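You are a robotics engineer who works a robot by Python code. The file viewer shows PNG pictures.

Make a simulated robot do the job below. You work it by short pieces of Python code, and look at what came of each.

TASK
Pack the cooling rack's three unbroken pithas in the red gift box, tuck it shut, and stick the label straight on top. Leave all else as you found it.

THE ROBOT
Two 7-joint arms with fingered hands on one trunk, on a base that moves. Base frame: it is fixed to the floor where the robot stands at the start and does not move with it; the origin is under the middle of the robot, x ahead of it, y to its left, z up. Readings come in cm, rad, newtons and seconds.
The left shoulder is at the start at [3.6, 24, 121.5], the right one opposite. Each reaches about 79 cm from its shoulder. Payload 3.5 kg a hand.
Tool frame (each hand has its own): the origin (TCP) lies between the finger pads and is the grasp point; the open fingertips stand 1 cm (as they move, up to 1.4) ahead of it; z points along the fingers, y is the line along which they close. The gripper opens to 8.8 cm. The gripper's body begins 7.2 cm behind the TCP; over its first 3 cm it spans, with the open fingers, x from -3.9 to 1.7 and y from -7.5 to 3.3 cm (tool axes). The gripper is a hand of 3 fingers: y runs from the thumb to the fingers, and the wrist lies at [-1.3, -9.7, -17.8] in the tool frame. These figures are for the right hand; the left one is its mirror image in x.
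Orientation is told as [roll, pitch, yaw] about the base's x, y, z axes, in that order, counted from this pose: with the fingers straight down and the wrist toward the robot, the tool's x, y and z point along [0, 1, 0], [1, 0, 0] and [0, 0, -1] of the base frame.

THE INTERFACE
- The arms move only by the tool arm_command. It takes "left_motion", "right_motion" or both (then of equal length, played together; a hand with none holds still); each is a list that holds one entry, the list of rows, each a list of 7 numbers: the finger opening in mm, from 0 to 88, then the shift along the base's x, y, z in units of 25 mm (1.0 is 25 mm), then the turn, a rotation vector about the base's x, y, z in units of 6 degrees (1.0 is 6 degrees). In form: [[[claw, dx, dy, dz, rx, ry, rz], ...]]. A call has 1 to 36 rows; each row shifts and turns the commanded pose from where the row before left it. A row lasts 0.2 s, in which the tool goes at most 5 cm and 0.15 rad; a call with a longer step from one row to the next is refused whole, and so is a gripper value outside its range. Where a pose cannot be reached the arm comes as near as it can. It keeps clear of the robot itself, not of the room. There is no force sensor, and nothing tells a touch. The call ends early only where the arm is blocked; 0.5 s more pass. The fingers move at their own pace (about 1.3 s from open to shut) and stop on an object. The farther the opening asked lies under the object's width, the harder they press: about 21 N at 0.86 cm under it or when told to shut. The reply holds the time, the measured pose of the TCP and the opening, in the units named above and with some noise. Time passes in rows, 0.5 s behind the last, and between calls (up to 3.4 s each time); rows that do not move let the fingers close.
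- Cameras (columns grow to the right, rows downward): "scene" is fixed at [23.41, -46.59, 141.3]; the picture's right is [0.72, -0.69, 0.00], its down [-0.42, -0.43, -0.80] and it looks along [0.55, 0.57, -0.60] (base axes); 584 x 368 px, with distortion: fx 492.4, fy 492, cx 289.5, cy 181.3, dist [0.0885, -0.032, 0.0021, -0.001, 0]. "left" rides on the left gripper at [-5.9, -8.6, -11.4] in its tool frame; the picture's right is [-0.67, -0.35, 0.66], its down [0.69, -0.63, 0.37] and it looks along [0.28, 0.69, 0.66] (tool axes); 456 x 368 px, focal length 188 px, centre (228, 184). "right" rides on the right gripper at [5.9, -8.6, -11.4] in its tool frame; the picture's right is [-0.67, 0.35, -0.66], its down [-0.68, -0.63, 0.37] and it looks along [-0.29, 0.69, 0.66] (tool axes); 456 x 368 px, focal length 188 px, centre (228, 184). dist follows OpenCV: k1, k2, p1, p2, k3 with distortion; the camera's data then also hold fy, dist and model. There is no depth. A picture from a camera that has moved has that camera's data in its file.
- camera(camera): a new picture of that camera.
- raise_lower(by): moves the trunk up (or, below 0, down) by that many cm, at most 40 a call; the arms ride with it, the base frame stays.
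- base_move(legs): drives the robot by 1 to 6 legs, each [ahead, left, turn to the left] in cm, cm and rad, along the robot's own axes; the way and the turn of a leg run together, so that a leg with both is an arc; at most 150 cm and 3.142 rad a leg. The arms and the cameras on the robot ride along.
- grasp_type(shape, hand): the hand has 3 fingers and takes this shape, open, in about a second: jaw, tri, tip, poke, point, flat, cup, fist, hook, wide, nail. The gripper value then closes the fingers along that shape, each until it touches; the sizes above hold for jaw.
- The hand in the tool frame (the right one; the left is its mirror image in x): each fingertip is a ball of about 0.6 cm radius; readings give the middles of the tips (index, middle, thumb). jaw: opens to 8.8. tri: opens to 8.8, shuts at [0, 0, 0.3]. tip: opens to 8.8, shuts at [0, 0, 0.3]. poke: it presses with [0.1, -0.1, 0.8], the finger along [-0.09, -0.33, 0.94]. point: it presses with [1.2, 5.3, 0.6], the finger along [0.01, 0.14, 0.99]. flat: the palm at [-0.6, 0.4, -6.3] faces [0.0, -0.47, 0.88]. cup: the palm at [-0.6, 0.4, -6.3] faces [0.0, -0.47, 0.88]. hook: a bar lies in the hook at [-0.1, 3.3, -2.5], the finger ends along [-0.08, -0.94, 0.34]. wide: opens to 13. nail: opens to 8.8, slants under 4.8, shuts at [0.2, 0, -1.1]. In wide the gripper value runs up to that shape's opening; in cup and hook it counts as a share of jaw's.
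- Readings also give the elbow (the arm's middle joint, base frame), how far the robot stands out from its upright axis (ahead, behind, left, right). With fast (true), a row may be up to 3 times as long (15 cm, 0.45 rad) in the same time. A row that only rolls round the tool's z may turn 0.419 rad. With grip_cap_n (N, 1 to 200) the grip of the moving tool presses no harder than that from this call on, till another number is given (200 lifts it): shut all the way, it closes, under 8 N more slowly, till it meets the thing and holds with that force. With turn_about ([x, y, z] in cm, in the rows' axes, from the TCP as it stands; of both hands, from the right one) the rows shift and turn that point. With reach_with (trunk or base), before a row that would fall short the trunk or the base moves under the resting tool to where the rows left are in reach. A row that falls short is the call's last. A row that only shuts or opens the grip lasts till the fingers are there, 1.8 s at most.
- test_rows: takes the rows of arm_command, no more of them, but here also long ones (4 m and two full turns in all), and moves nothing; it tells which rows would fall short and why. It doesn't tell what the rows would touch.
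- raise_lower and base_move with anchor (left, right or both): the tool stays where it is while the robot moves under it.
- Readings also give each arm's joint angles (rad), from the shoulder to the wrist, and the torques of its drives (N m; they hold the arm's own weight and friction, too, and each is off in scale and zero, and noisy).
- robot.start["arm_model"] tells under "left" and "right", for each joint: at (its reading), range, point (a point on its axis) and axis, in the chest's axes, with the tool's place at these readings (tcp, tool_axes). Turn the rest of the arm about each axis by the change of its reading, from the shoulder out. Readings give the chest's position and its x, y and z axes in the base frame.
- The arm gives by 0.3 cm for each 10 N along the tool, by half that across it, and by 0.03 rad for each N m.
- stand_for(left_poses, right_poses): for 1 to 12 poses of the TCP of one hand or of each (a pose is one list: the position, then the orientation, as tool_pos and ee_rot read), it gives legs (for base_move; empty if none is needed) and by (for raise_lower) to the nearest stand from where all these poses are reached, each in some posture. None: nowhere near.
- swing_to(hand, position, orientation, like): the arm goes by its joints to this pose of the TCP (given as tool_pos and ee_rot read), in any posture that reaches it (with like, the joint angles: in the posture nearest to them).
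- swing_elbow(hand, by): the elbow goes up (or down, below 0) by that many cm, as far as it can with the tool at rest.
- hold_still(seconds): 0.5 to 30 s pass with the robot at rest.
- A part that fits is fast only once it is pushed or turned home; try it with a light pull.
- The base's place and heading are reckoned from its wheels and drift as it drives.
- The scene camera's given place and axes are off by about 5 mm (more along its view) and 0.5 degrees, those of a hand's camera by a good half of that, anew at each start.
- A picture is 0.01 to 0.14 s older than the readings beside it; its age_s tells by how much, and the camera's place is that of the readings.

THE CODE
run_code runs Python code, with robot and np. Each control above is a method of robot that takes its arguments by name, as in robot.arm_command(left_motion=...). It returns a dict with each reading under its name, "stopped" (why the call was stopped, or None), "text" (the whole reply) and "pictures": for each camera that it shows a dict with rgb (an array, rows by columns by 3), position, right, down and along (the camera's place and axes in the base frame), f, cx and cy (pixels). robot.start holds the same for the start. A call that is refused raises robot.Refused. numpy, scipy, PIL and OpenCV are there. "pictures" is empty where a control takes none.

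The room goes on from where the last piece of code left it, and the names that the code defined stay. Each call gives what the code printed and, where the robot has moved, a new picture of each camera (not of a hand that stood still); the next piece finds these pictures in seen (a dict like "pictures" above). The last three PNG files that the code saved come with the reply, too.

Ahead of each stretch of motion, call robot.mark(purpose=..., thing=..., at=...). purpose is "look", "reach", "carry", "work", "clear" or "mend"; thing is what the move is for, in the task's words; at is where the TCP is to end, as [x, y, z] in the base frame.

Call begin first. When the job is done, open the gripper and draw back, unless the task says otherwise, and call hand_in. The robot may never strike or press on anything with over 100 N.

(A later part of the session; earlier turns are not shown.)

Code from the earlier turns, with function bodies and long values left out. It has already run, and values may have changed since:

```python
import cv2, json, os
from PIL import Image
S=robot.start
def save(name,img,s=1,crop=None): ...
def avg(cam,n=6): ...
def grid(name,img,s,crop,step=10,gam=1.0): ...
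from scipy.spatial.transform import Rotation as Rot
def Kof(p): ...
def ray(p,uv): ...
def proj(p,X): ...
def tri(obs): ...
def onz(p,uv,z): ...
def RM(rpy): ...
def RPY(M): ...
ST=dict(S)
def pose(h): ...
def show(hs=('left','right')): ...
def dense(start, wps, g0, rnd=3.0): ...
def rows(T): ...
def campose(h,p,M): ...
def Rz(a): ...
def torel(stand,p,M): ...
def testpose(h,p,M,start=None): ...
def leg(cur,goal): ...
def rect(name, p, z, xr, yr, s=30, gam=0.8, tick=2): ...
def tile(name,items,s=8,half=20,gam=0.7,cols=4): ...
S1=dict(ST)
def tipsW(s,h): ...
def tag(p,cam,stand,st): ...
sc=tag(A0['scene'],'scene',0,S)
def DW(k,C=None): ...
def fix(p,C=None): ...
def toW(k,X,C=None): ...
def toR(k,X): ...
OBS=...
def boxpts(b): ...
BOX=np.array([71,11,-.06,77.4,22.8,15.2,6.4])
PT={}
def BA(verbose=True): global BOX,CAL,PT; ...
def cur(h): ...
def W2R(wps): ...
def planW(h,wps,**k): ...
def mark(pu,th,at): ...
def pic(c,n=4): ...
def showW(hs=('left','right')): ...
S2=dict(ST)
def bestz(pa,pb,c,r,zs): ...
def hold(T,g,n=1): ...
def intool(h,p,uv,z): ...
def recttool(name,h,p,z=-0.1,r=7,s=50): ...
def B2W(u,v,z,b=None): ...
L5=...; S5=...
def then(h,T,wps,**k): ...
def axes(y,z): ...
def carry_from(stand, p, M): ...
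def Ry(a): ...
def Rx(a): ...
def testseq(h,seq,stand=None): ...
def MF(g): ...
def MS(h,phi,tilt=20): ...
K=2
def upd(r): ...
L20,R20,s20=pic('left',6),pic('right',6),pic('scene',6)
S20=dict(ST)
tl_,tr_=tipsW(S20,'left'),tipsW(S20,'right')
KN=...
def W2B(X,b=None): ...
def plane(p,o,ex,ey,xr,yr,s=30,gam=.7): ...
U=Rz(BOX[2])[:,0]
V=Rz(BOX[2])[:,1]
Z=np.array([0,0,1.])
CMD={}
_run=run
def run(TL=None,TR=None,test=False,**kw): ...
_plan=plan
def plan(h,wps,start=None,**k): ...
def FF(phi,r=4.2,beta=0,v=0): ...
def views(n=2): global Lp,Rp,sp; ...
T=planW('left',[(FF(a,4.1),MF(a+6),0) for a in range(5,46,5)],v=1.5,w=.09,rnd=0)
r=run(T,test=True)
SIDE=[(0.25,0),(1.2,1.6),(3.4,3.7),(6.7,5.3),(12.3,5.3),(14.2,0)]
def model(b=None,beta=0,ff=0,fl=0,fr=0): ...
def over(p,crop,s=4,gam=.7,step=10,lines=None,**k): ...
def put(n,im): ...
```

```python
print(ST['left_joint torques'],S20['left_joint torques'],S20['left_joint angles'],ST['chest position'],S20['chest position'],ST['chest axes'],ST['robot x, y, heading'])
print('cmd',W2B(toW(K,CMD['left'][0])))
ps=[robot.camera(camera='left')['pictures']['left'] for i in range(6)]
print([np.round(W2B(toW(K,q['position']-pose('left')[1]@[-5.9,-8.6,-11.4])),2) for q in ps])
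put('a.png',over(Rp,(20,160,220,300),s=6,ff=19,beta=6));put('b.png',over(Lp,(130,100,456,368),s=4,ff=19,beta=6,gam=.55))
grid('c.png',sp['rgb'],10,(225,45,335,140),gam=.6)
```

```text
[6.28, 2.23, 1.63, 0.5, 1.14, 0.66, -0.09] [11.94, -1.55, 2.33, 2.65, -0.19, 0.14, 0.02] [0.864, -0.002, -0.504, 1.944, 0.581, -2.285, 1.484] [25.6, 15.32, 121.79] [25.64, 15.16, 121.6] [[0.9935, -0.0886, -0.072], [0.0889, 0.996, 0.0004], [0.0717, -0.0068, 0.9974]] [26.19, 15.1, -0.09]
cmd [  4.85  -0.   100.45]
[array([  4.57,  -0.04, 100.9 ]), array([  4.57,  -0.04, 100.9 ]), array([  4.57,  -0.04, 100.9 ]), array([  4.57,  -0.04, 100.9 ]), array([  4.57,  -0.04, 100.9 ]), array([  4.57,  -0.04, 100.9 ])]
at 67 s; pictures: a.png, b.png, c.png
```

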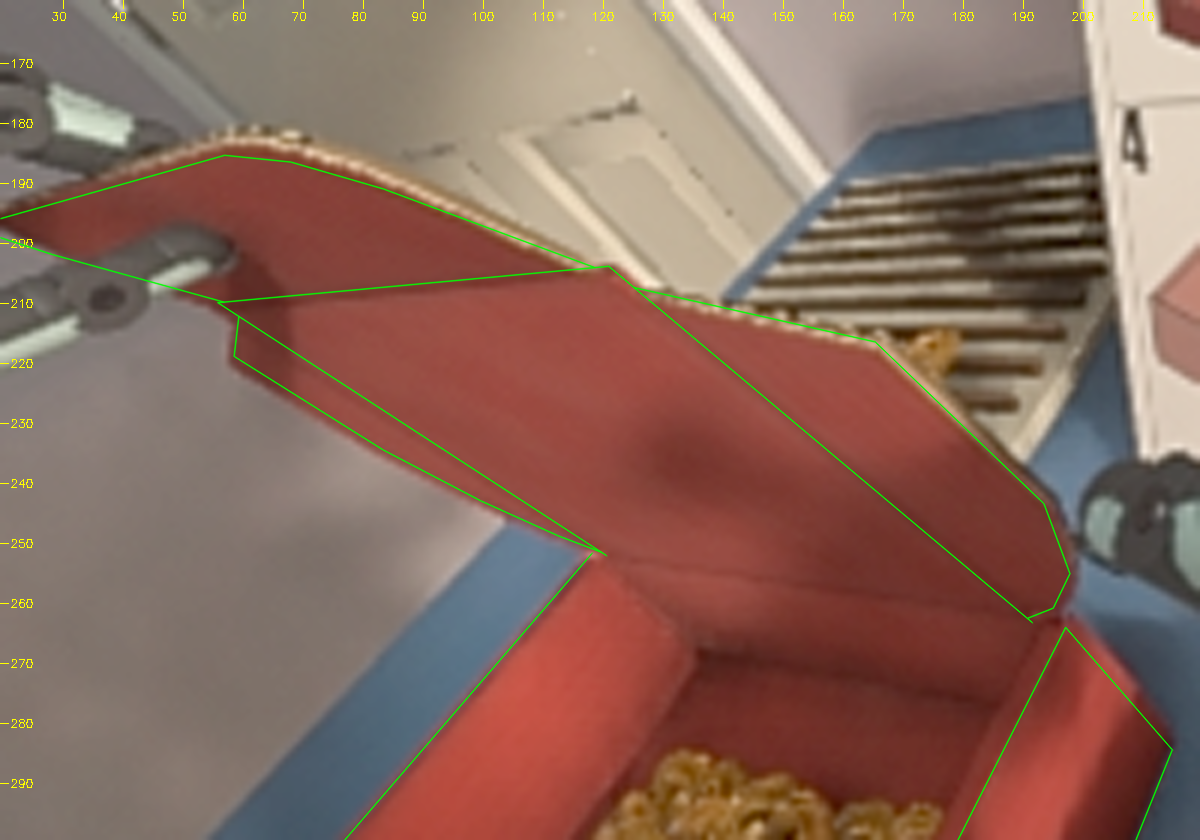

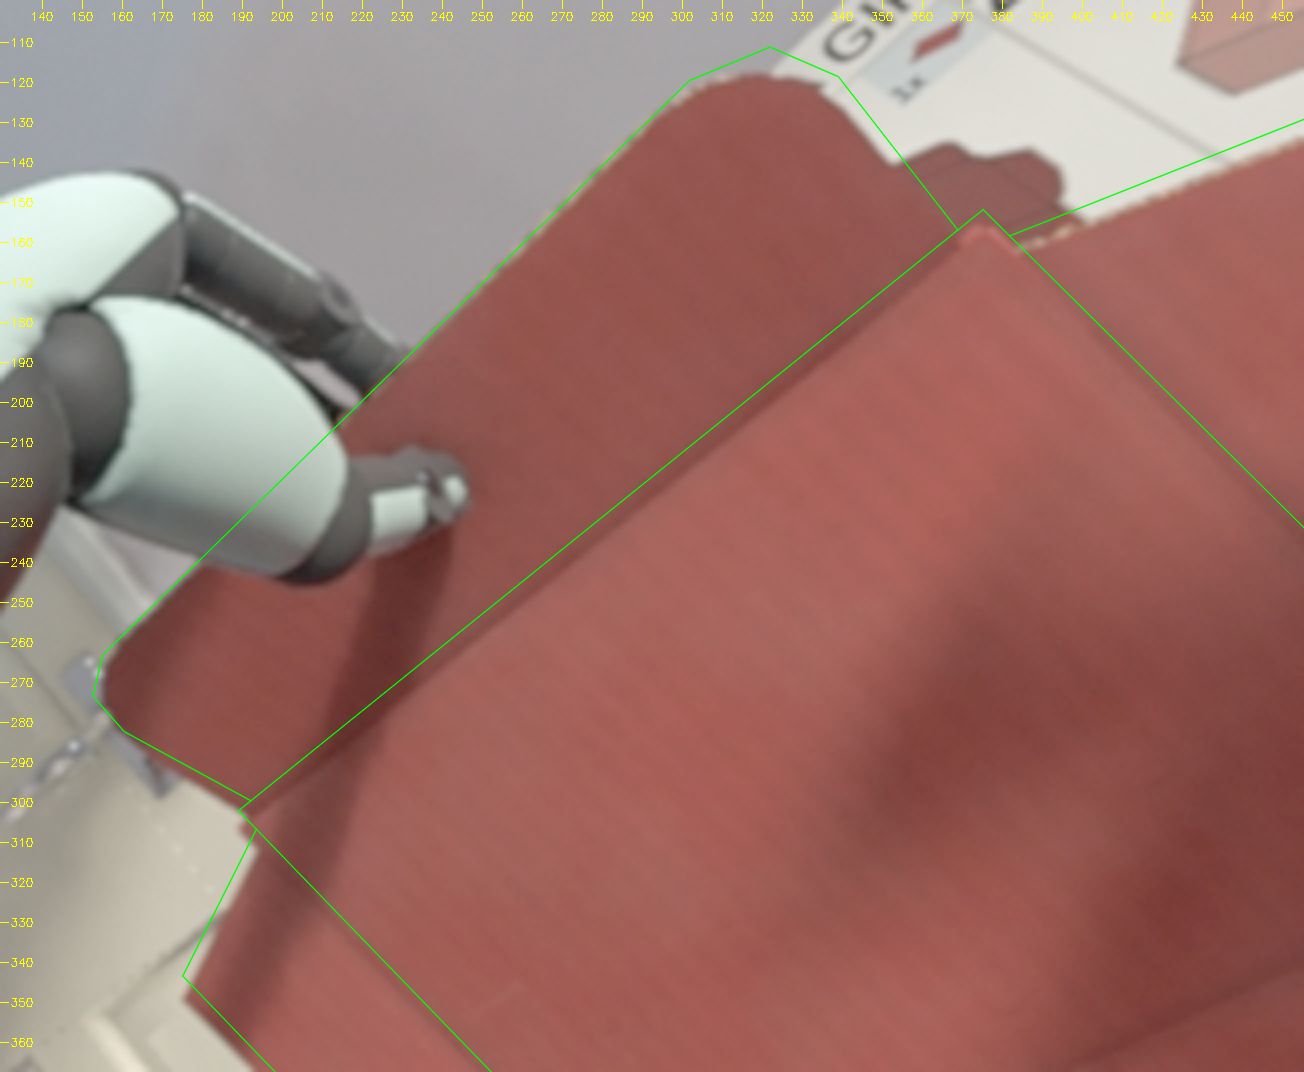

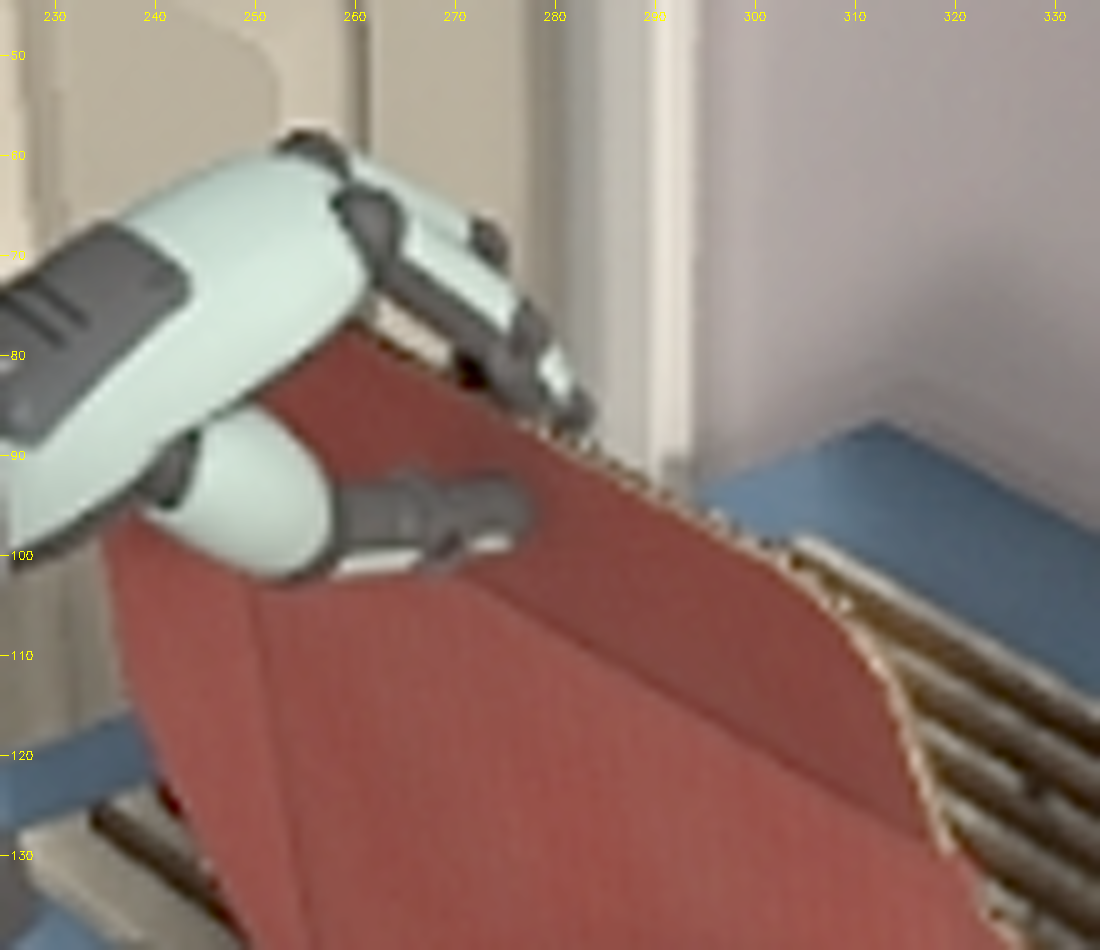

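```python
AM=S['arm_model']
def fk(h,q,st):
    m=AM[h];Rc=np.array(st['chest axes']).T;pc=np.array(st['chest position'])
    Rm=np.eye(3);t=np.zeros(3);P=[];A=[]
    for i in range(7):
        p=np.array(m['point'][i]);a=np.array(m['axis'][i]);a=a/np.linalg.norm(a)
        P.append(Rm@p+t);A.append(Rm@a)
        Ri=Rot.from_rotvec(a*(q[i]-m['at'][i])).as_matrix();t=Rm@(p-Ri@p)+t;Rm=Rm@Ri
    return np.array(P)@Rc.T+pc,np.array(A)@Rc.T,Rc@(Rm@np.array(m['tcp'])+t)+pc,Rc@Rm@np.array(m['tool_axes']).T
def reg(h,st):
    P,A,tcp,M=fk(h,st[h+'_joint angles'],st);cs=[(P[3],3),(P[5],5),(P[6]+A[6]*(-8 if h=='left' else 8),7)]
    Y=np.zeros((7,3))
    for k,(c,n) in enumerate(cs):
        for i in range(n):Y[i,k]=np.cross(A[i],(c-P[i])/100)[2]*9.81
    J=np.array([np.cross(A[i],(tcp-P[i])/100) for i in range(7)]);return Y,J
FREE={'left':[S,S1,S2,S5,S20],'right':[S,S20]}
def force(h,st=None):
    st=st or ST
    Y=np.vstack([reg(g,s)[0] for g in FREE for s in FREE[g]]);t=np.concatenate([s[g+'_joint torques'] for g in FREE for s in FREE[g]])
    m=np.linalg.lstsq(Y,t,rcond=None)[0];Yh,J=reg(h,st);d=np.array(st[h+'_joint torques'])-Yh@m
    w=1/np.array([.8,.8,.5,.5,.2,.15,.1]);F=np.linalg.lstsq(J*w[:,None],d*w,rcond=None)[0]
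    return F,d,m
print(fk('left',ST['left_joint angles'],ST)[2],ST['left_tool_pos'])
for s in FREE['left']+[ST]: print(*force('left',s))
print(*force('right'))
```

```text
[ 75.73  10.27 101.31] [75.78, 10.33, 100.9]
[ 0.36 -0.4  -0.44] [ 0.13  0.12 -0.3  -0.15  0.07  0.06  0.  ] [3.25 1.21 0.42]
[0.15 0.33 1.15] [ 0.11  1.48  0.04  0.    0.   -0.01  0.06] [3.25 1.21 0.42]
[ 0.79 -0.07 -0.12] [-0.31  0.32  0.34 -0.1  -0.03  0.08  0.04] [3.25 1.21 0.42]
[ 0.64 -0.76 -0.98] [ 0.19  0.14  0.38 -0.39  0.06  0.01 -0.01] [3.25 1.21 0.42]
[ 0.47 -0.67 -0.78] [-0.55 -0.69  0.05 -0.26  0.08  0.1   0.02] [3.25 1.21 0.42]
[  1.31  -0.85 -10.22] [-5.57  0.95 -2.95 -2.56  1.69  0.87 -0.09] [3.25 1.21 0.42]
[ 0.47  0.75 -0.09] [-0.46 -1.49  0.08  0.12  0.04  0.06 -0.04] [3.25 1.21 0.42]
at 67 s; pictures: none, as the robot has not moved
```

```python
mark('work','front flap of the gift box',FF(85))
T=planW('left',[(FF(a,4.0),MF(51+(a-45)*34/40),0) for a in range(50,86,5)],v=.8,w=.09,rnd=0)
r=run(T,test=True)
if 'every row' in r['text']:
    run(T);showW(['left']);print(W2B(cur('left')[0]),W2B(toW(K,CMD['left'][0])),ST['left_fingertips'],force('left')[0])
views();put('a.png',over(sp,(170,40,380,270),ff=85));put('b.png',over(Rp,(20,160,260,368),s=5,ff=85))
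```

```text
every row is in reach
left fingertips at the last pose, as now bent (base frame): [[75.3, 9.8, 98.6], [75.6, 11.6, 98.4], [75.1, 10.4, 97.4]]
left [75.42 10.92 98.19] [ 0.05 -1.49 -0.14] w 0.14 elb [53.6, 40.57, 99.74] q [0.808, 0.311, -1.463, 1.513, -0.723, -1.983, 2.513]
[ 3.49 -0.16 98.19] [ 3.77  0.   97.9 ] [[-0.37, 0.56, 0.33], [0.9, 0.5, 0.41], [-0.01, -0.48, 0.04]] [ 1.82 -0.56 -6.1 ]
at 69 s; pictures: scene, left, a.png, b.png
```

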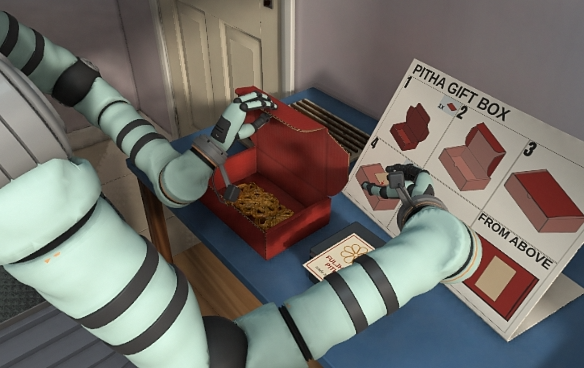

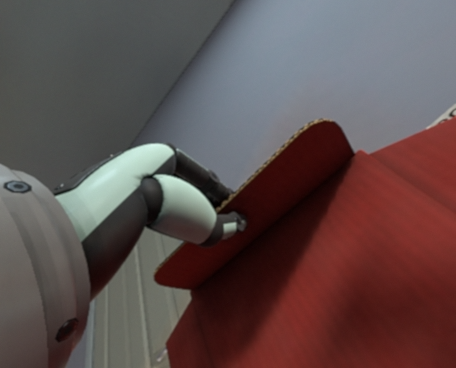

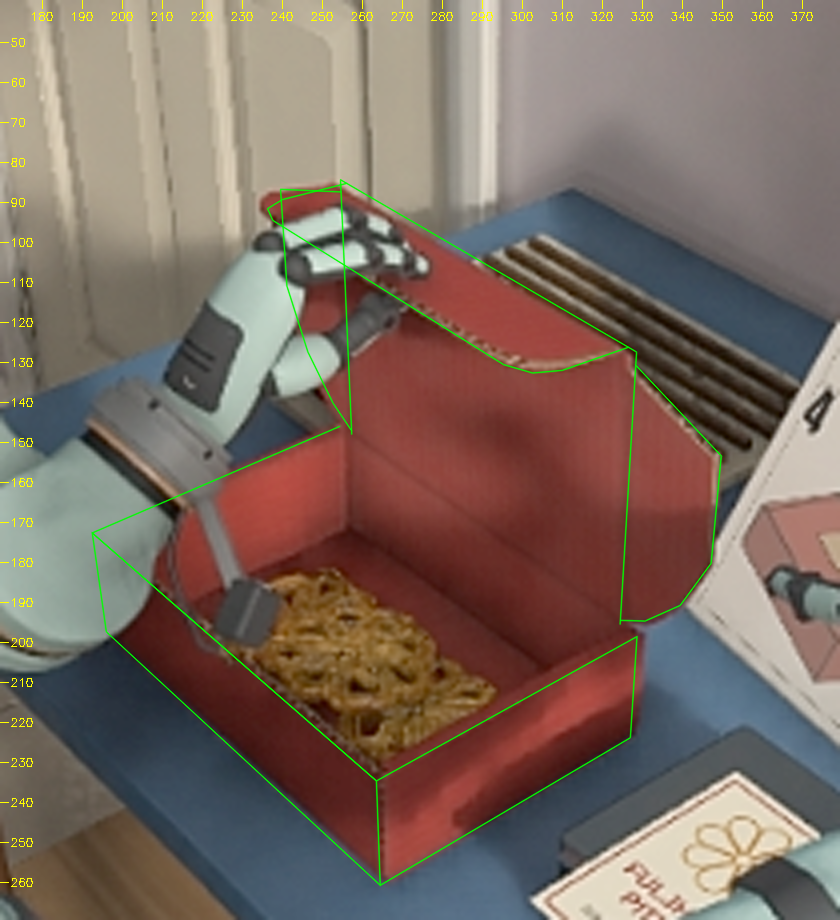

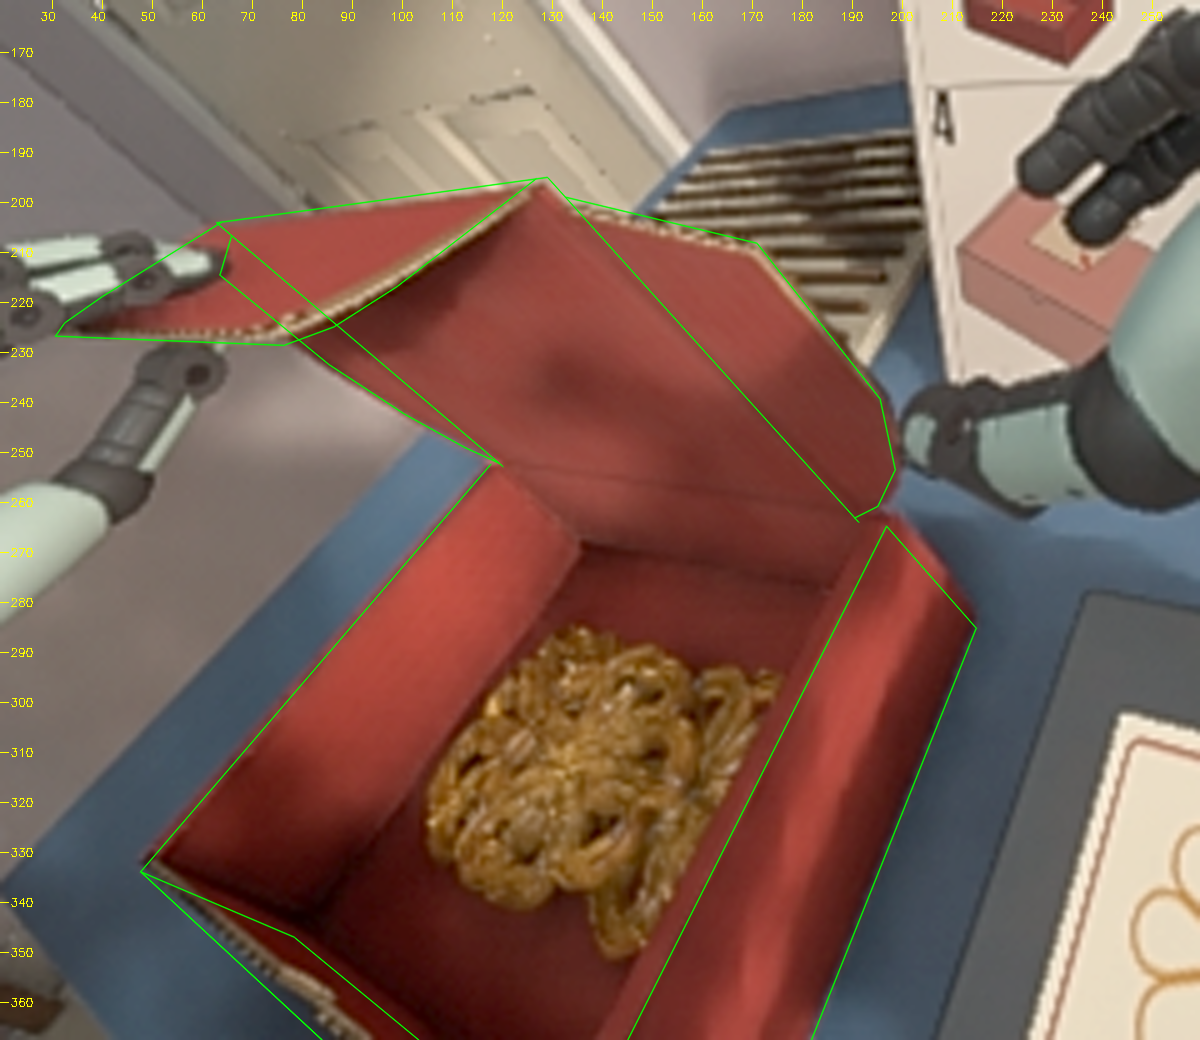

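```python
print(S20['left_fingertips'],S20['right_fingertips'])
def ftip(w):
    w=w/10;return np.array([0,w/2+.55,np.interp(w,[0,2,4,6,8.8],[.35,.65,.75,.6,.25])])
def onflap(phi,r,beta=0,off=.7):
    g=np.radians(phi+beta);return FF(phi,r,beta)+off*(U*np.cos(g)+Z*np.sin(g))
wps=[]
for t in np.linspace(0,1,11)[1:]:
    phi=85+50*t;w=min(40,round(t*10)*5);M=MF(85-10*t)
    wps.append((onflap(phi,3.7-.5*t,1.5*t)-M@ftip(w),M,w))
T=[(CMD['left'][0],Rot.from_matrix(CMD['left'][1]),0)]+[(p,Rot.from_matrix(M),g) for p,M,g in W2R(wps)]
print([W2B(w[0]) for w in wps])
r=run(T,test=True)
if 'every row' in r['text']:
    mark('work','front flap of the gift box',wps[-1][0])
    run(T,grip_cap_n=25);showW(['left']);print(W2B(cur('left')[0]),W2B(toW(K,CMD['left'][0])),ST['left_fingertips'],force('left')[0])
views();put('a.png',over(sp,(170,40,380,270),ff=128));put('b.png',over(Rp,(20,160,260,368),s=5,ff=128))
```

```text
[[-0.51, 2.46, 0.41], [0.9, 2.55, 0.31], [0.05, -2.65, 0.27]] [[0.46, 2.52, 0.27], [-0.9, 2.57, 0.28], [0.02, -2.64, 0.26]]
[array([ 3.55,  0.  , 97.49]), array([ 3.4 ,  0.  , 96.93]), array([ 3.26,  0.  , 96.39]), array([ 3.15, -0.  , 95.85]), array([ 3.1 ,  0.  , 95.33]), array([ 3.07,  0.  , 94.81]), array([ 3.06,  0.  , 94.32]), array([ 3.06, -0.  , 93.85]), array([ 3.15,  0.  , 93.63]), array([ 3.27,  0.  , 93.44])]
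every row is in reach
left fingertips at the last pose, as now bent (base frame): [[74.9, 10.0, 93.8], [75.1, 11.3, 93.8], [74.5, 10.5, 92.9]]
left [74.95 11.07 93.78] [-0.01 -1.32 -0.07] w 4.35 elb [52.61, 40.38, 98.89] q [0.763, 0.295, -1.466, 1.51, -0.628, -1.936, 2.494]
[ 3.01 -0.05 93.78] [ 3.27  0.   93.44] [[-0.49, 2.77, 0.29], [0.92, 2.93, 0.26], [0.01, -2.66, 0.15]] [ 0.73 -1.34 -6.02]
at 72 s; pictures: scene, left, a.png, b.png
```

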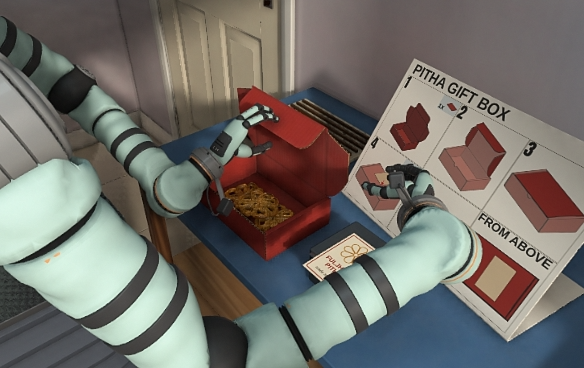

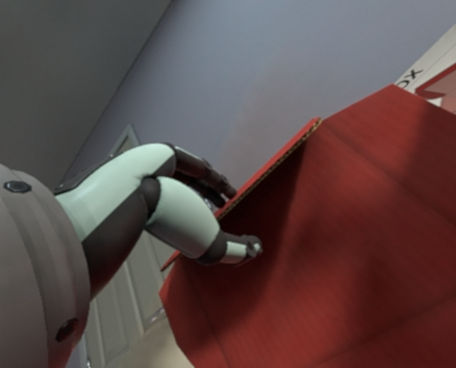

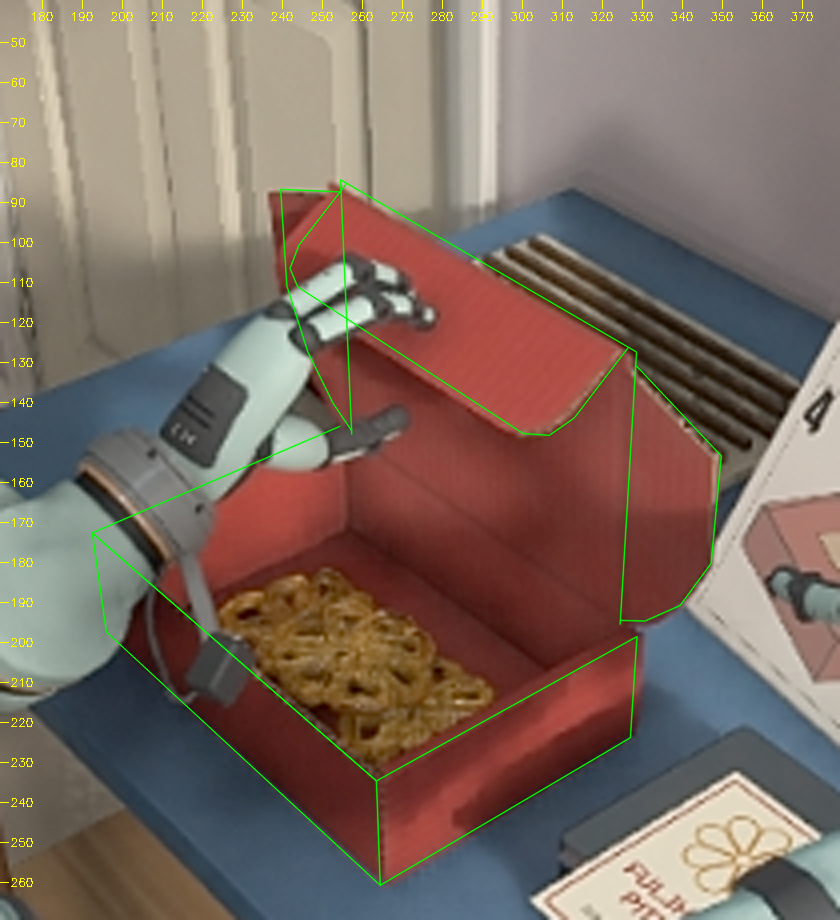

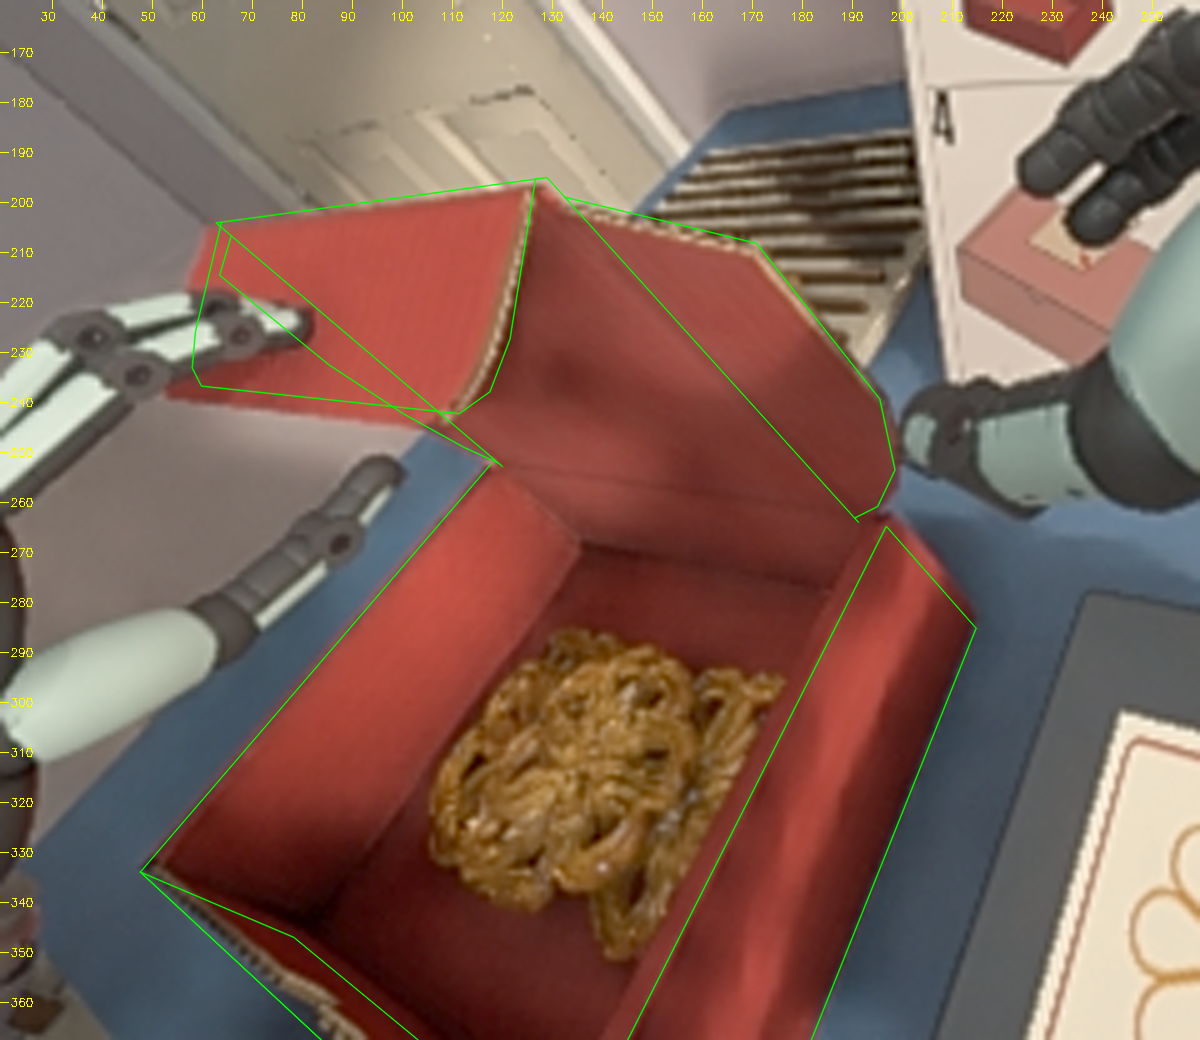

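```python
def ftip(w): return np.array([0,w/20+.55,.3])
wps=[(onflap(phi,3.3,2)-MF(75)@ftip(40),MF(75),40) for phi in(122,110,98,88)]
print([W2B(w[0]) for w in wps])
mark('clear','front flap of the gift box',wps[-1][0])
T=planW('left',wps,v=.7,rnd=0)
run(T);showW(['left']);print(W2B(cur('left')[0]),W2B(toW(K,CMD['left'][0])),ST['left_fingertips'],force('left')[0])
views();put('a.png',over(sp,(170,40,380,270),ff=90));put('b.png',over(Rp,(20,160,260,368),s=5,ff=90))
```

```text
[array([ 3.15,  0.  , 93.89]), array([ 2.96,  0.  , 94.57]), array([ 2.91,  0.  , 95.27]), array([ 2.98, -0.  , 95.86])]
left [74.77 11.06 96.09] [-0.   -1.31 -0.08] w 3.96 elb [53.04, 41.22, 99.3] q [0.777, 0.326, -1.445, 1.609, -0.606, -1.934, 2.417]
[ 2.84 -0.08 96.09] [ 2.98 -0.   95.86] [[-0.52, 2.6, 0.31], [0.93, 2.55, 0.32], [0.01, -2.66, 0.15]] [ 1.09  0.14 -1.45]
at 74 s; pictures: scene, left, a.png, b.png
```

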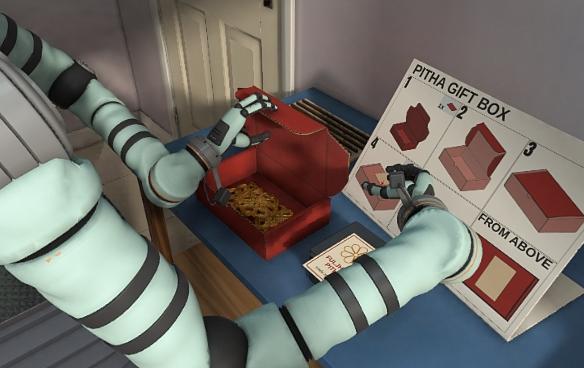

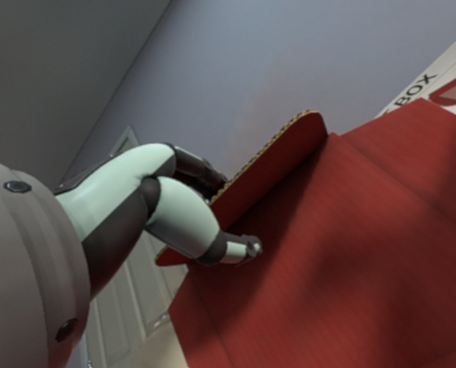

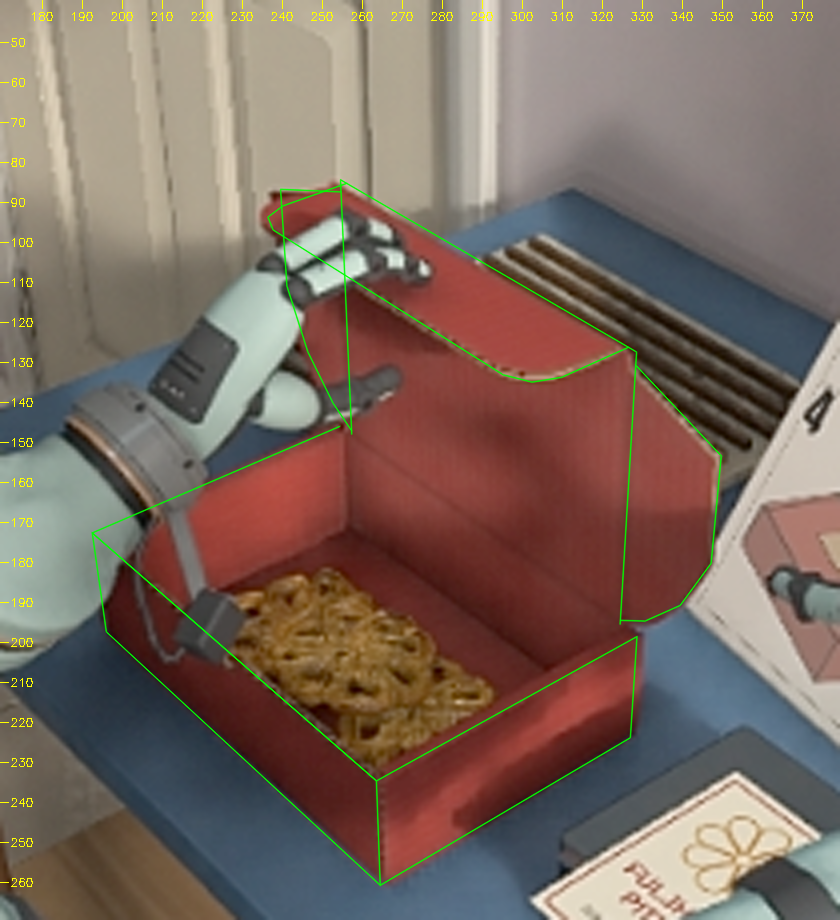

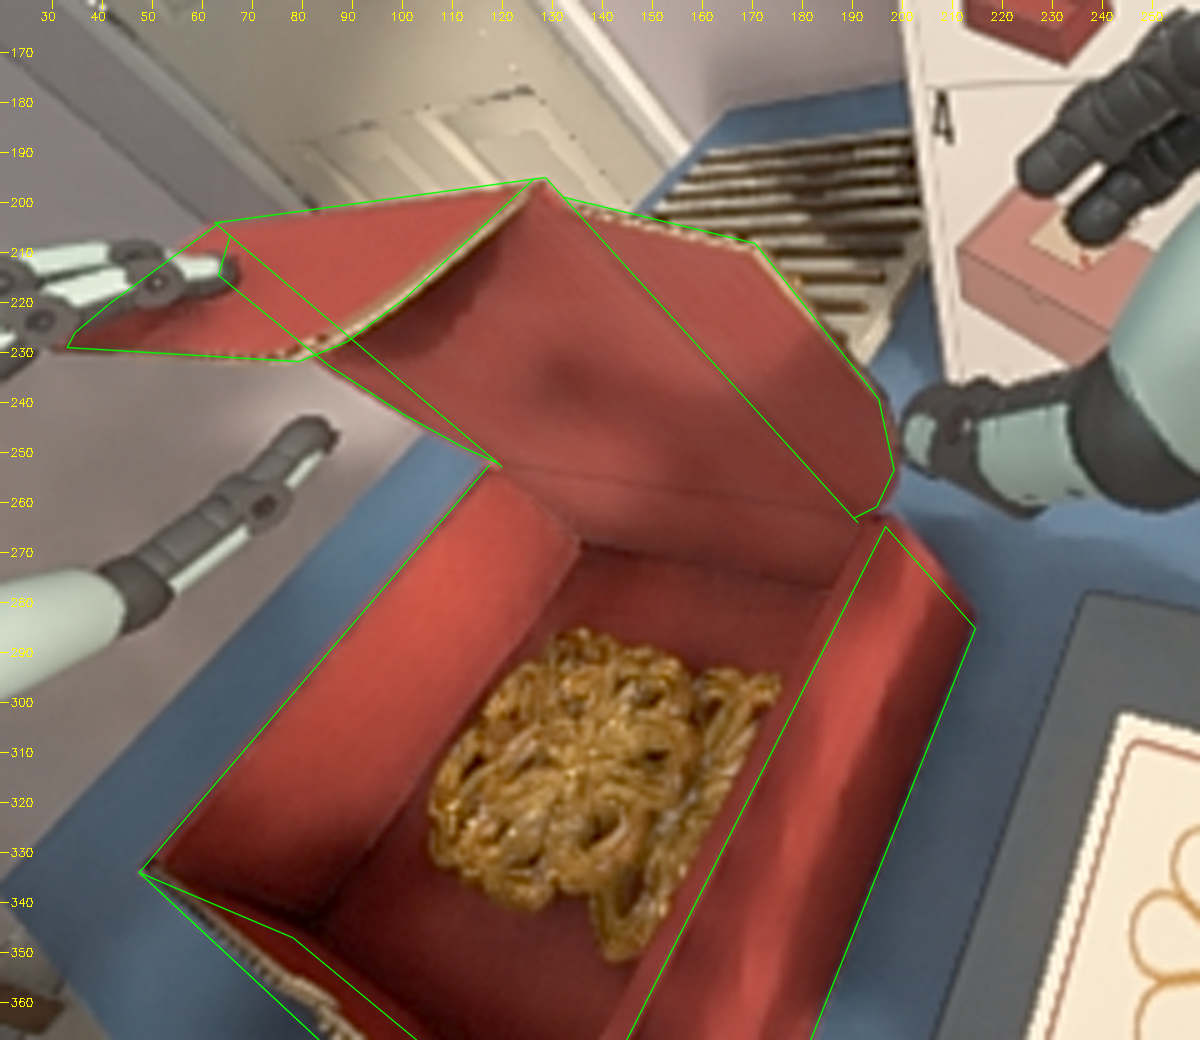

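```python
TILT=30
def SP(h,phi,r=3.85,s=10.,beta=0,b=None):
    sg=1 if h=='left' else -1;be=np.radians(beta);ph=np.radians(phi)
    b=BOX if b is None else b
    sv=np.array([-np.sin(be),0,np.cos(be)]);n=np.array([-np.cos(be),0,-np.sin(be)]);v=np.array([0,sg,0.])
    return B2W(*(np.array([7.75,0,82.7])+10.5*v+s*sv+r*(v*np.cos(ph)+n*np.sin(ph))),b=b)
p,M=toW(K,CMD['left'][0]),MF(75)
pre={h:SP(h,0)-5*MS(h,0,TILT)[:,2] for h in('left','right')}
Mm=lambda t:(Rot.from_rotvec(t*Rot.from_matrix(MS('left',0,TILT)@M.T).as_rotvec()).as_matrix()@M)
TL=planW('left',[(p+[0,0,1.1],None),(B2W(-2.8,0,97.3),None),(B2W(-3,12,97.3),Mm(.4)),(B2W(3.5,21,96),Mm(.85)),(pre['left'],MS('left',0,TILT),36)],v=3,w=.13,rnd=2.5)
TR=planW('right',[(pre['right'],MS('right',0,TILT),36)],n=len(TL)-1)
print(len(TL));r=run(TL,TR,test=True)
if 'every row' in r['text']:
    mark('reach','side flaps of the gift box',SP('left',0))
    run(TL,TR);showW();print(force('left')[0],force('right')[0])
    FREE['left'].append(dict(ST));FREE['right'].append(dict(ST))
views(4);put('a.png',over(sp,(170,40,380,270),ff=80));put('b.png',over(Rp,(0,100,260,368),s=4,ff=80));put('c.png',over(Lp,(196,100,456,368),s=4,ff=80))
```

```text
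17
every row is in reach
left fingertips at the last pose, as now bent (base frame): [[83.1, 28.0, 95.5], [83.1, 28.7, 94.2], [77.8, 28.8, 95.1]]
right fingertips at the last pose, as now bent (base frame): [[79.9, -8.3, 95.6], [79.9, -9.0, 94.4], [74.6, -8.1, 95.2]]
left [81.23 29.2  95.06] [-1.05  0.01 -0.08] w 3.64 elb [51.57, 61.59, 115.4] q [0.901, 1.203, -1.243, 1.669, -0.234, 0.173, 2.658]
right [78.05 -7.71 95.28] [ 1.04  0.   -0.08] w 3.67 elb [39.13, -17.88, 94.9] q [0.38, 0.283, 0.213, 1.627, 1.56, -1.45, 0.733]
[0.52 0.08 0.92] [-1.08  0.3   0.62]
at 79 s; pictures: scene, right, left, a.png, b.png, c.png
```

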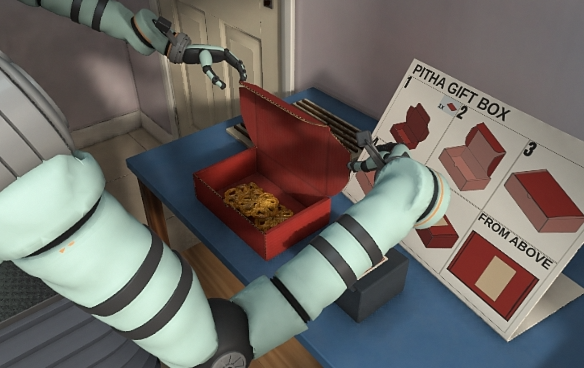

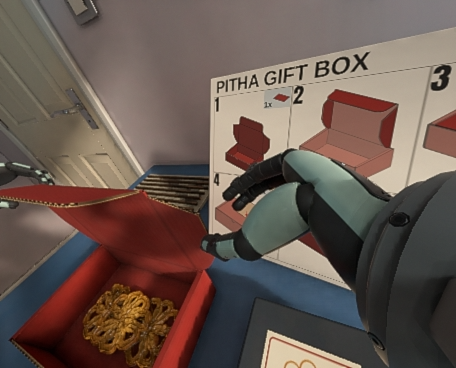

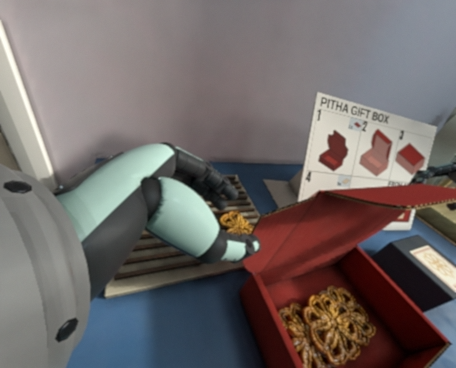

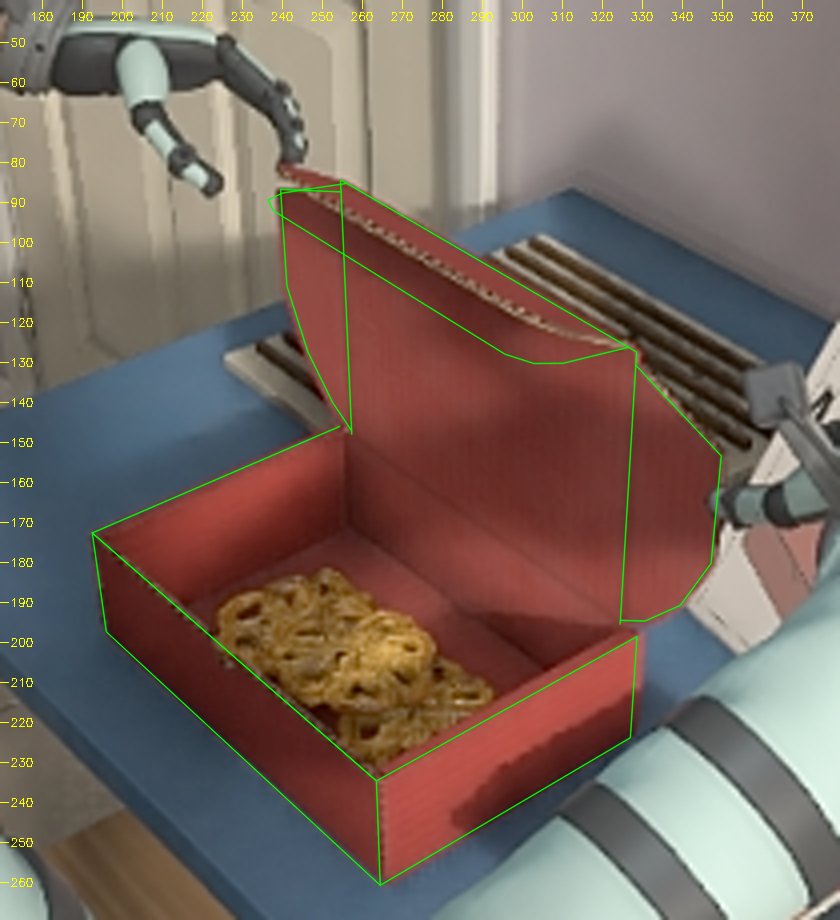

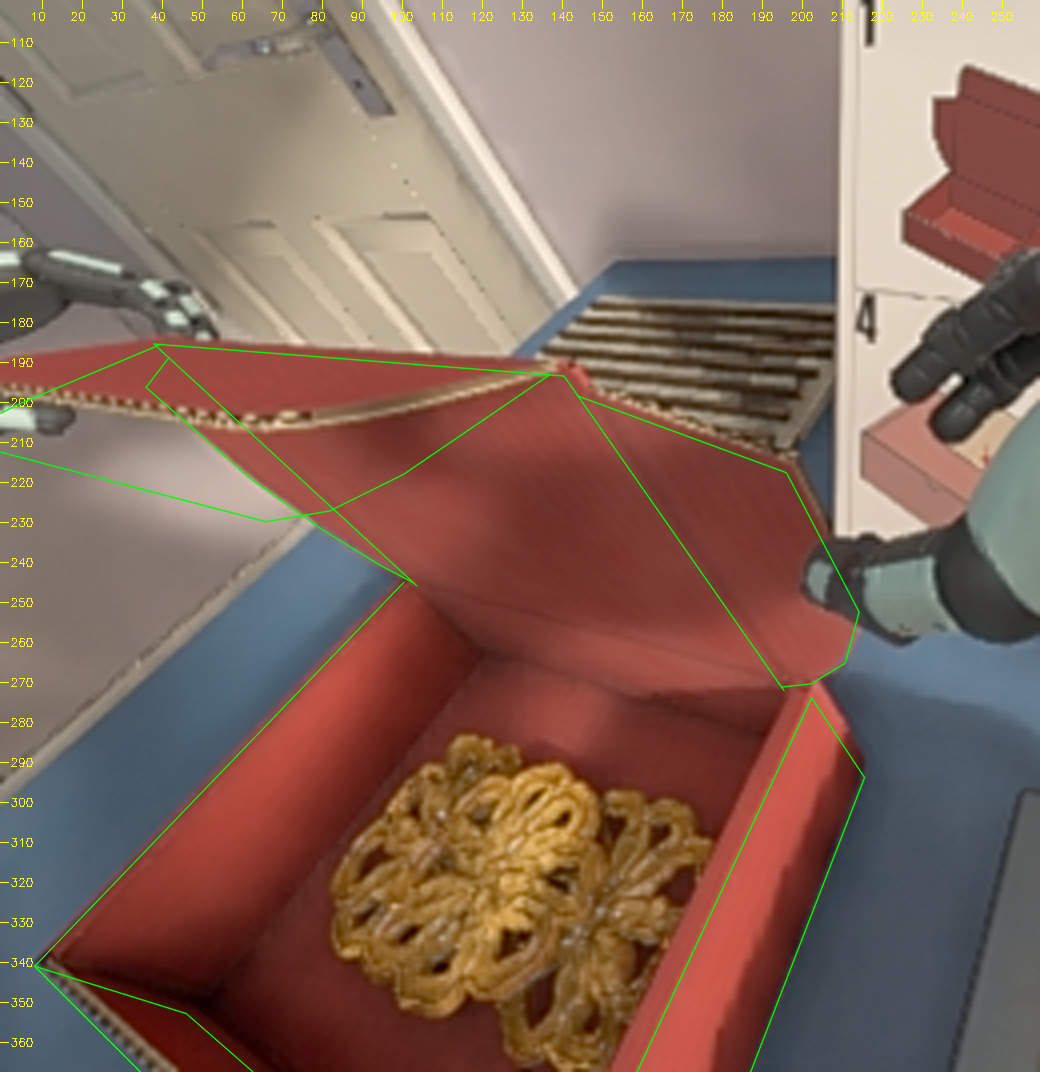

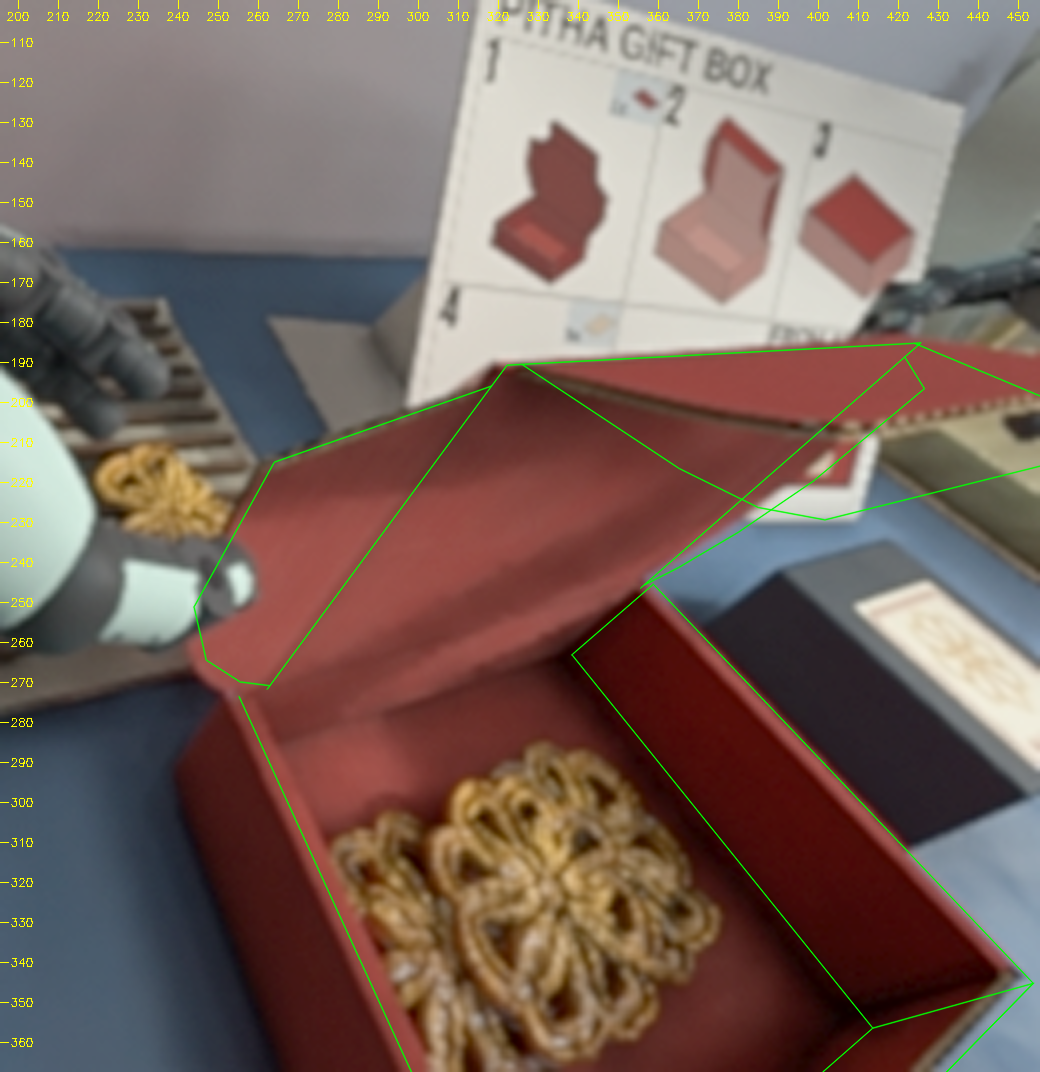

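```python
def tilecorners(name,cams,b=None,keys=('FLt','FRt','FRb','BRt','BRb','BLt','BLb','FLb')):
    P=boxpts(BOX if b is None else b);it=[]
    for p in cams:
        f=fix(p)
        for k in keys:
            if (P[k]-f['position'])@f['along']<2: continue
            u=proj(f,P[k])[0]
            if 3<u[0]<p['rgb'].shape[1]-3 and 3<u[1]<365: it.append((p,u,[u]));print(p['cam'],k,u,end='; ')
    tile(name,it,s=9,half=12,cols=6)
tilecorners('a.png',[sp,Rp,Lp],keys=('FLt','FRt','FRb','BRt','BRb','BLt','BLb'))
```

```text
scene FLt [192.44 172.61]; scene FRt [263.49 234.61]; scene FRb [264.45 260.7 ]; scene BRt [328.64 198.52]; scene BRb [326.97 223.82]; scene BLt [254.38 145.96]; scene BLb [255.51 169.79]; right FLt [  8.03 340.96]; right BRt [202.29 273.85]; right BRb [215.53 293.78]; right BLt [100.44 244.85]; right BLb [119.76 262.43]; left FRb [413.58 356.41]; left BRt [358.72 245.44]; left BRb [338.37 263.07]; left BLt [255.11 273.45]; left BLb [240.94 293.59];
at 79 s; pictures: a.png
```

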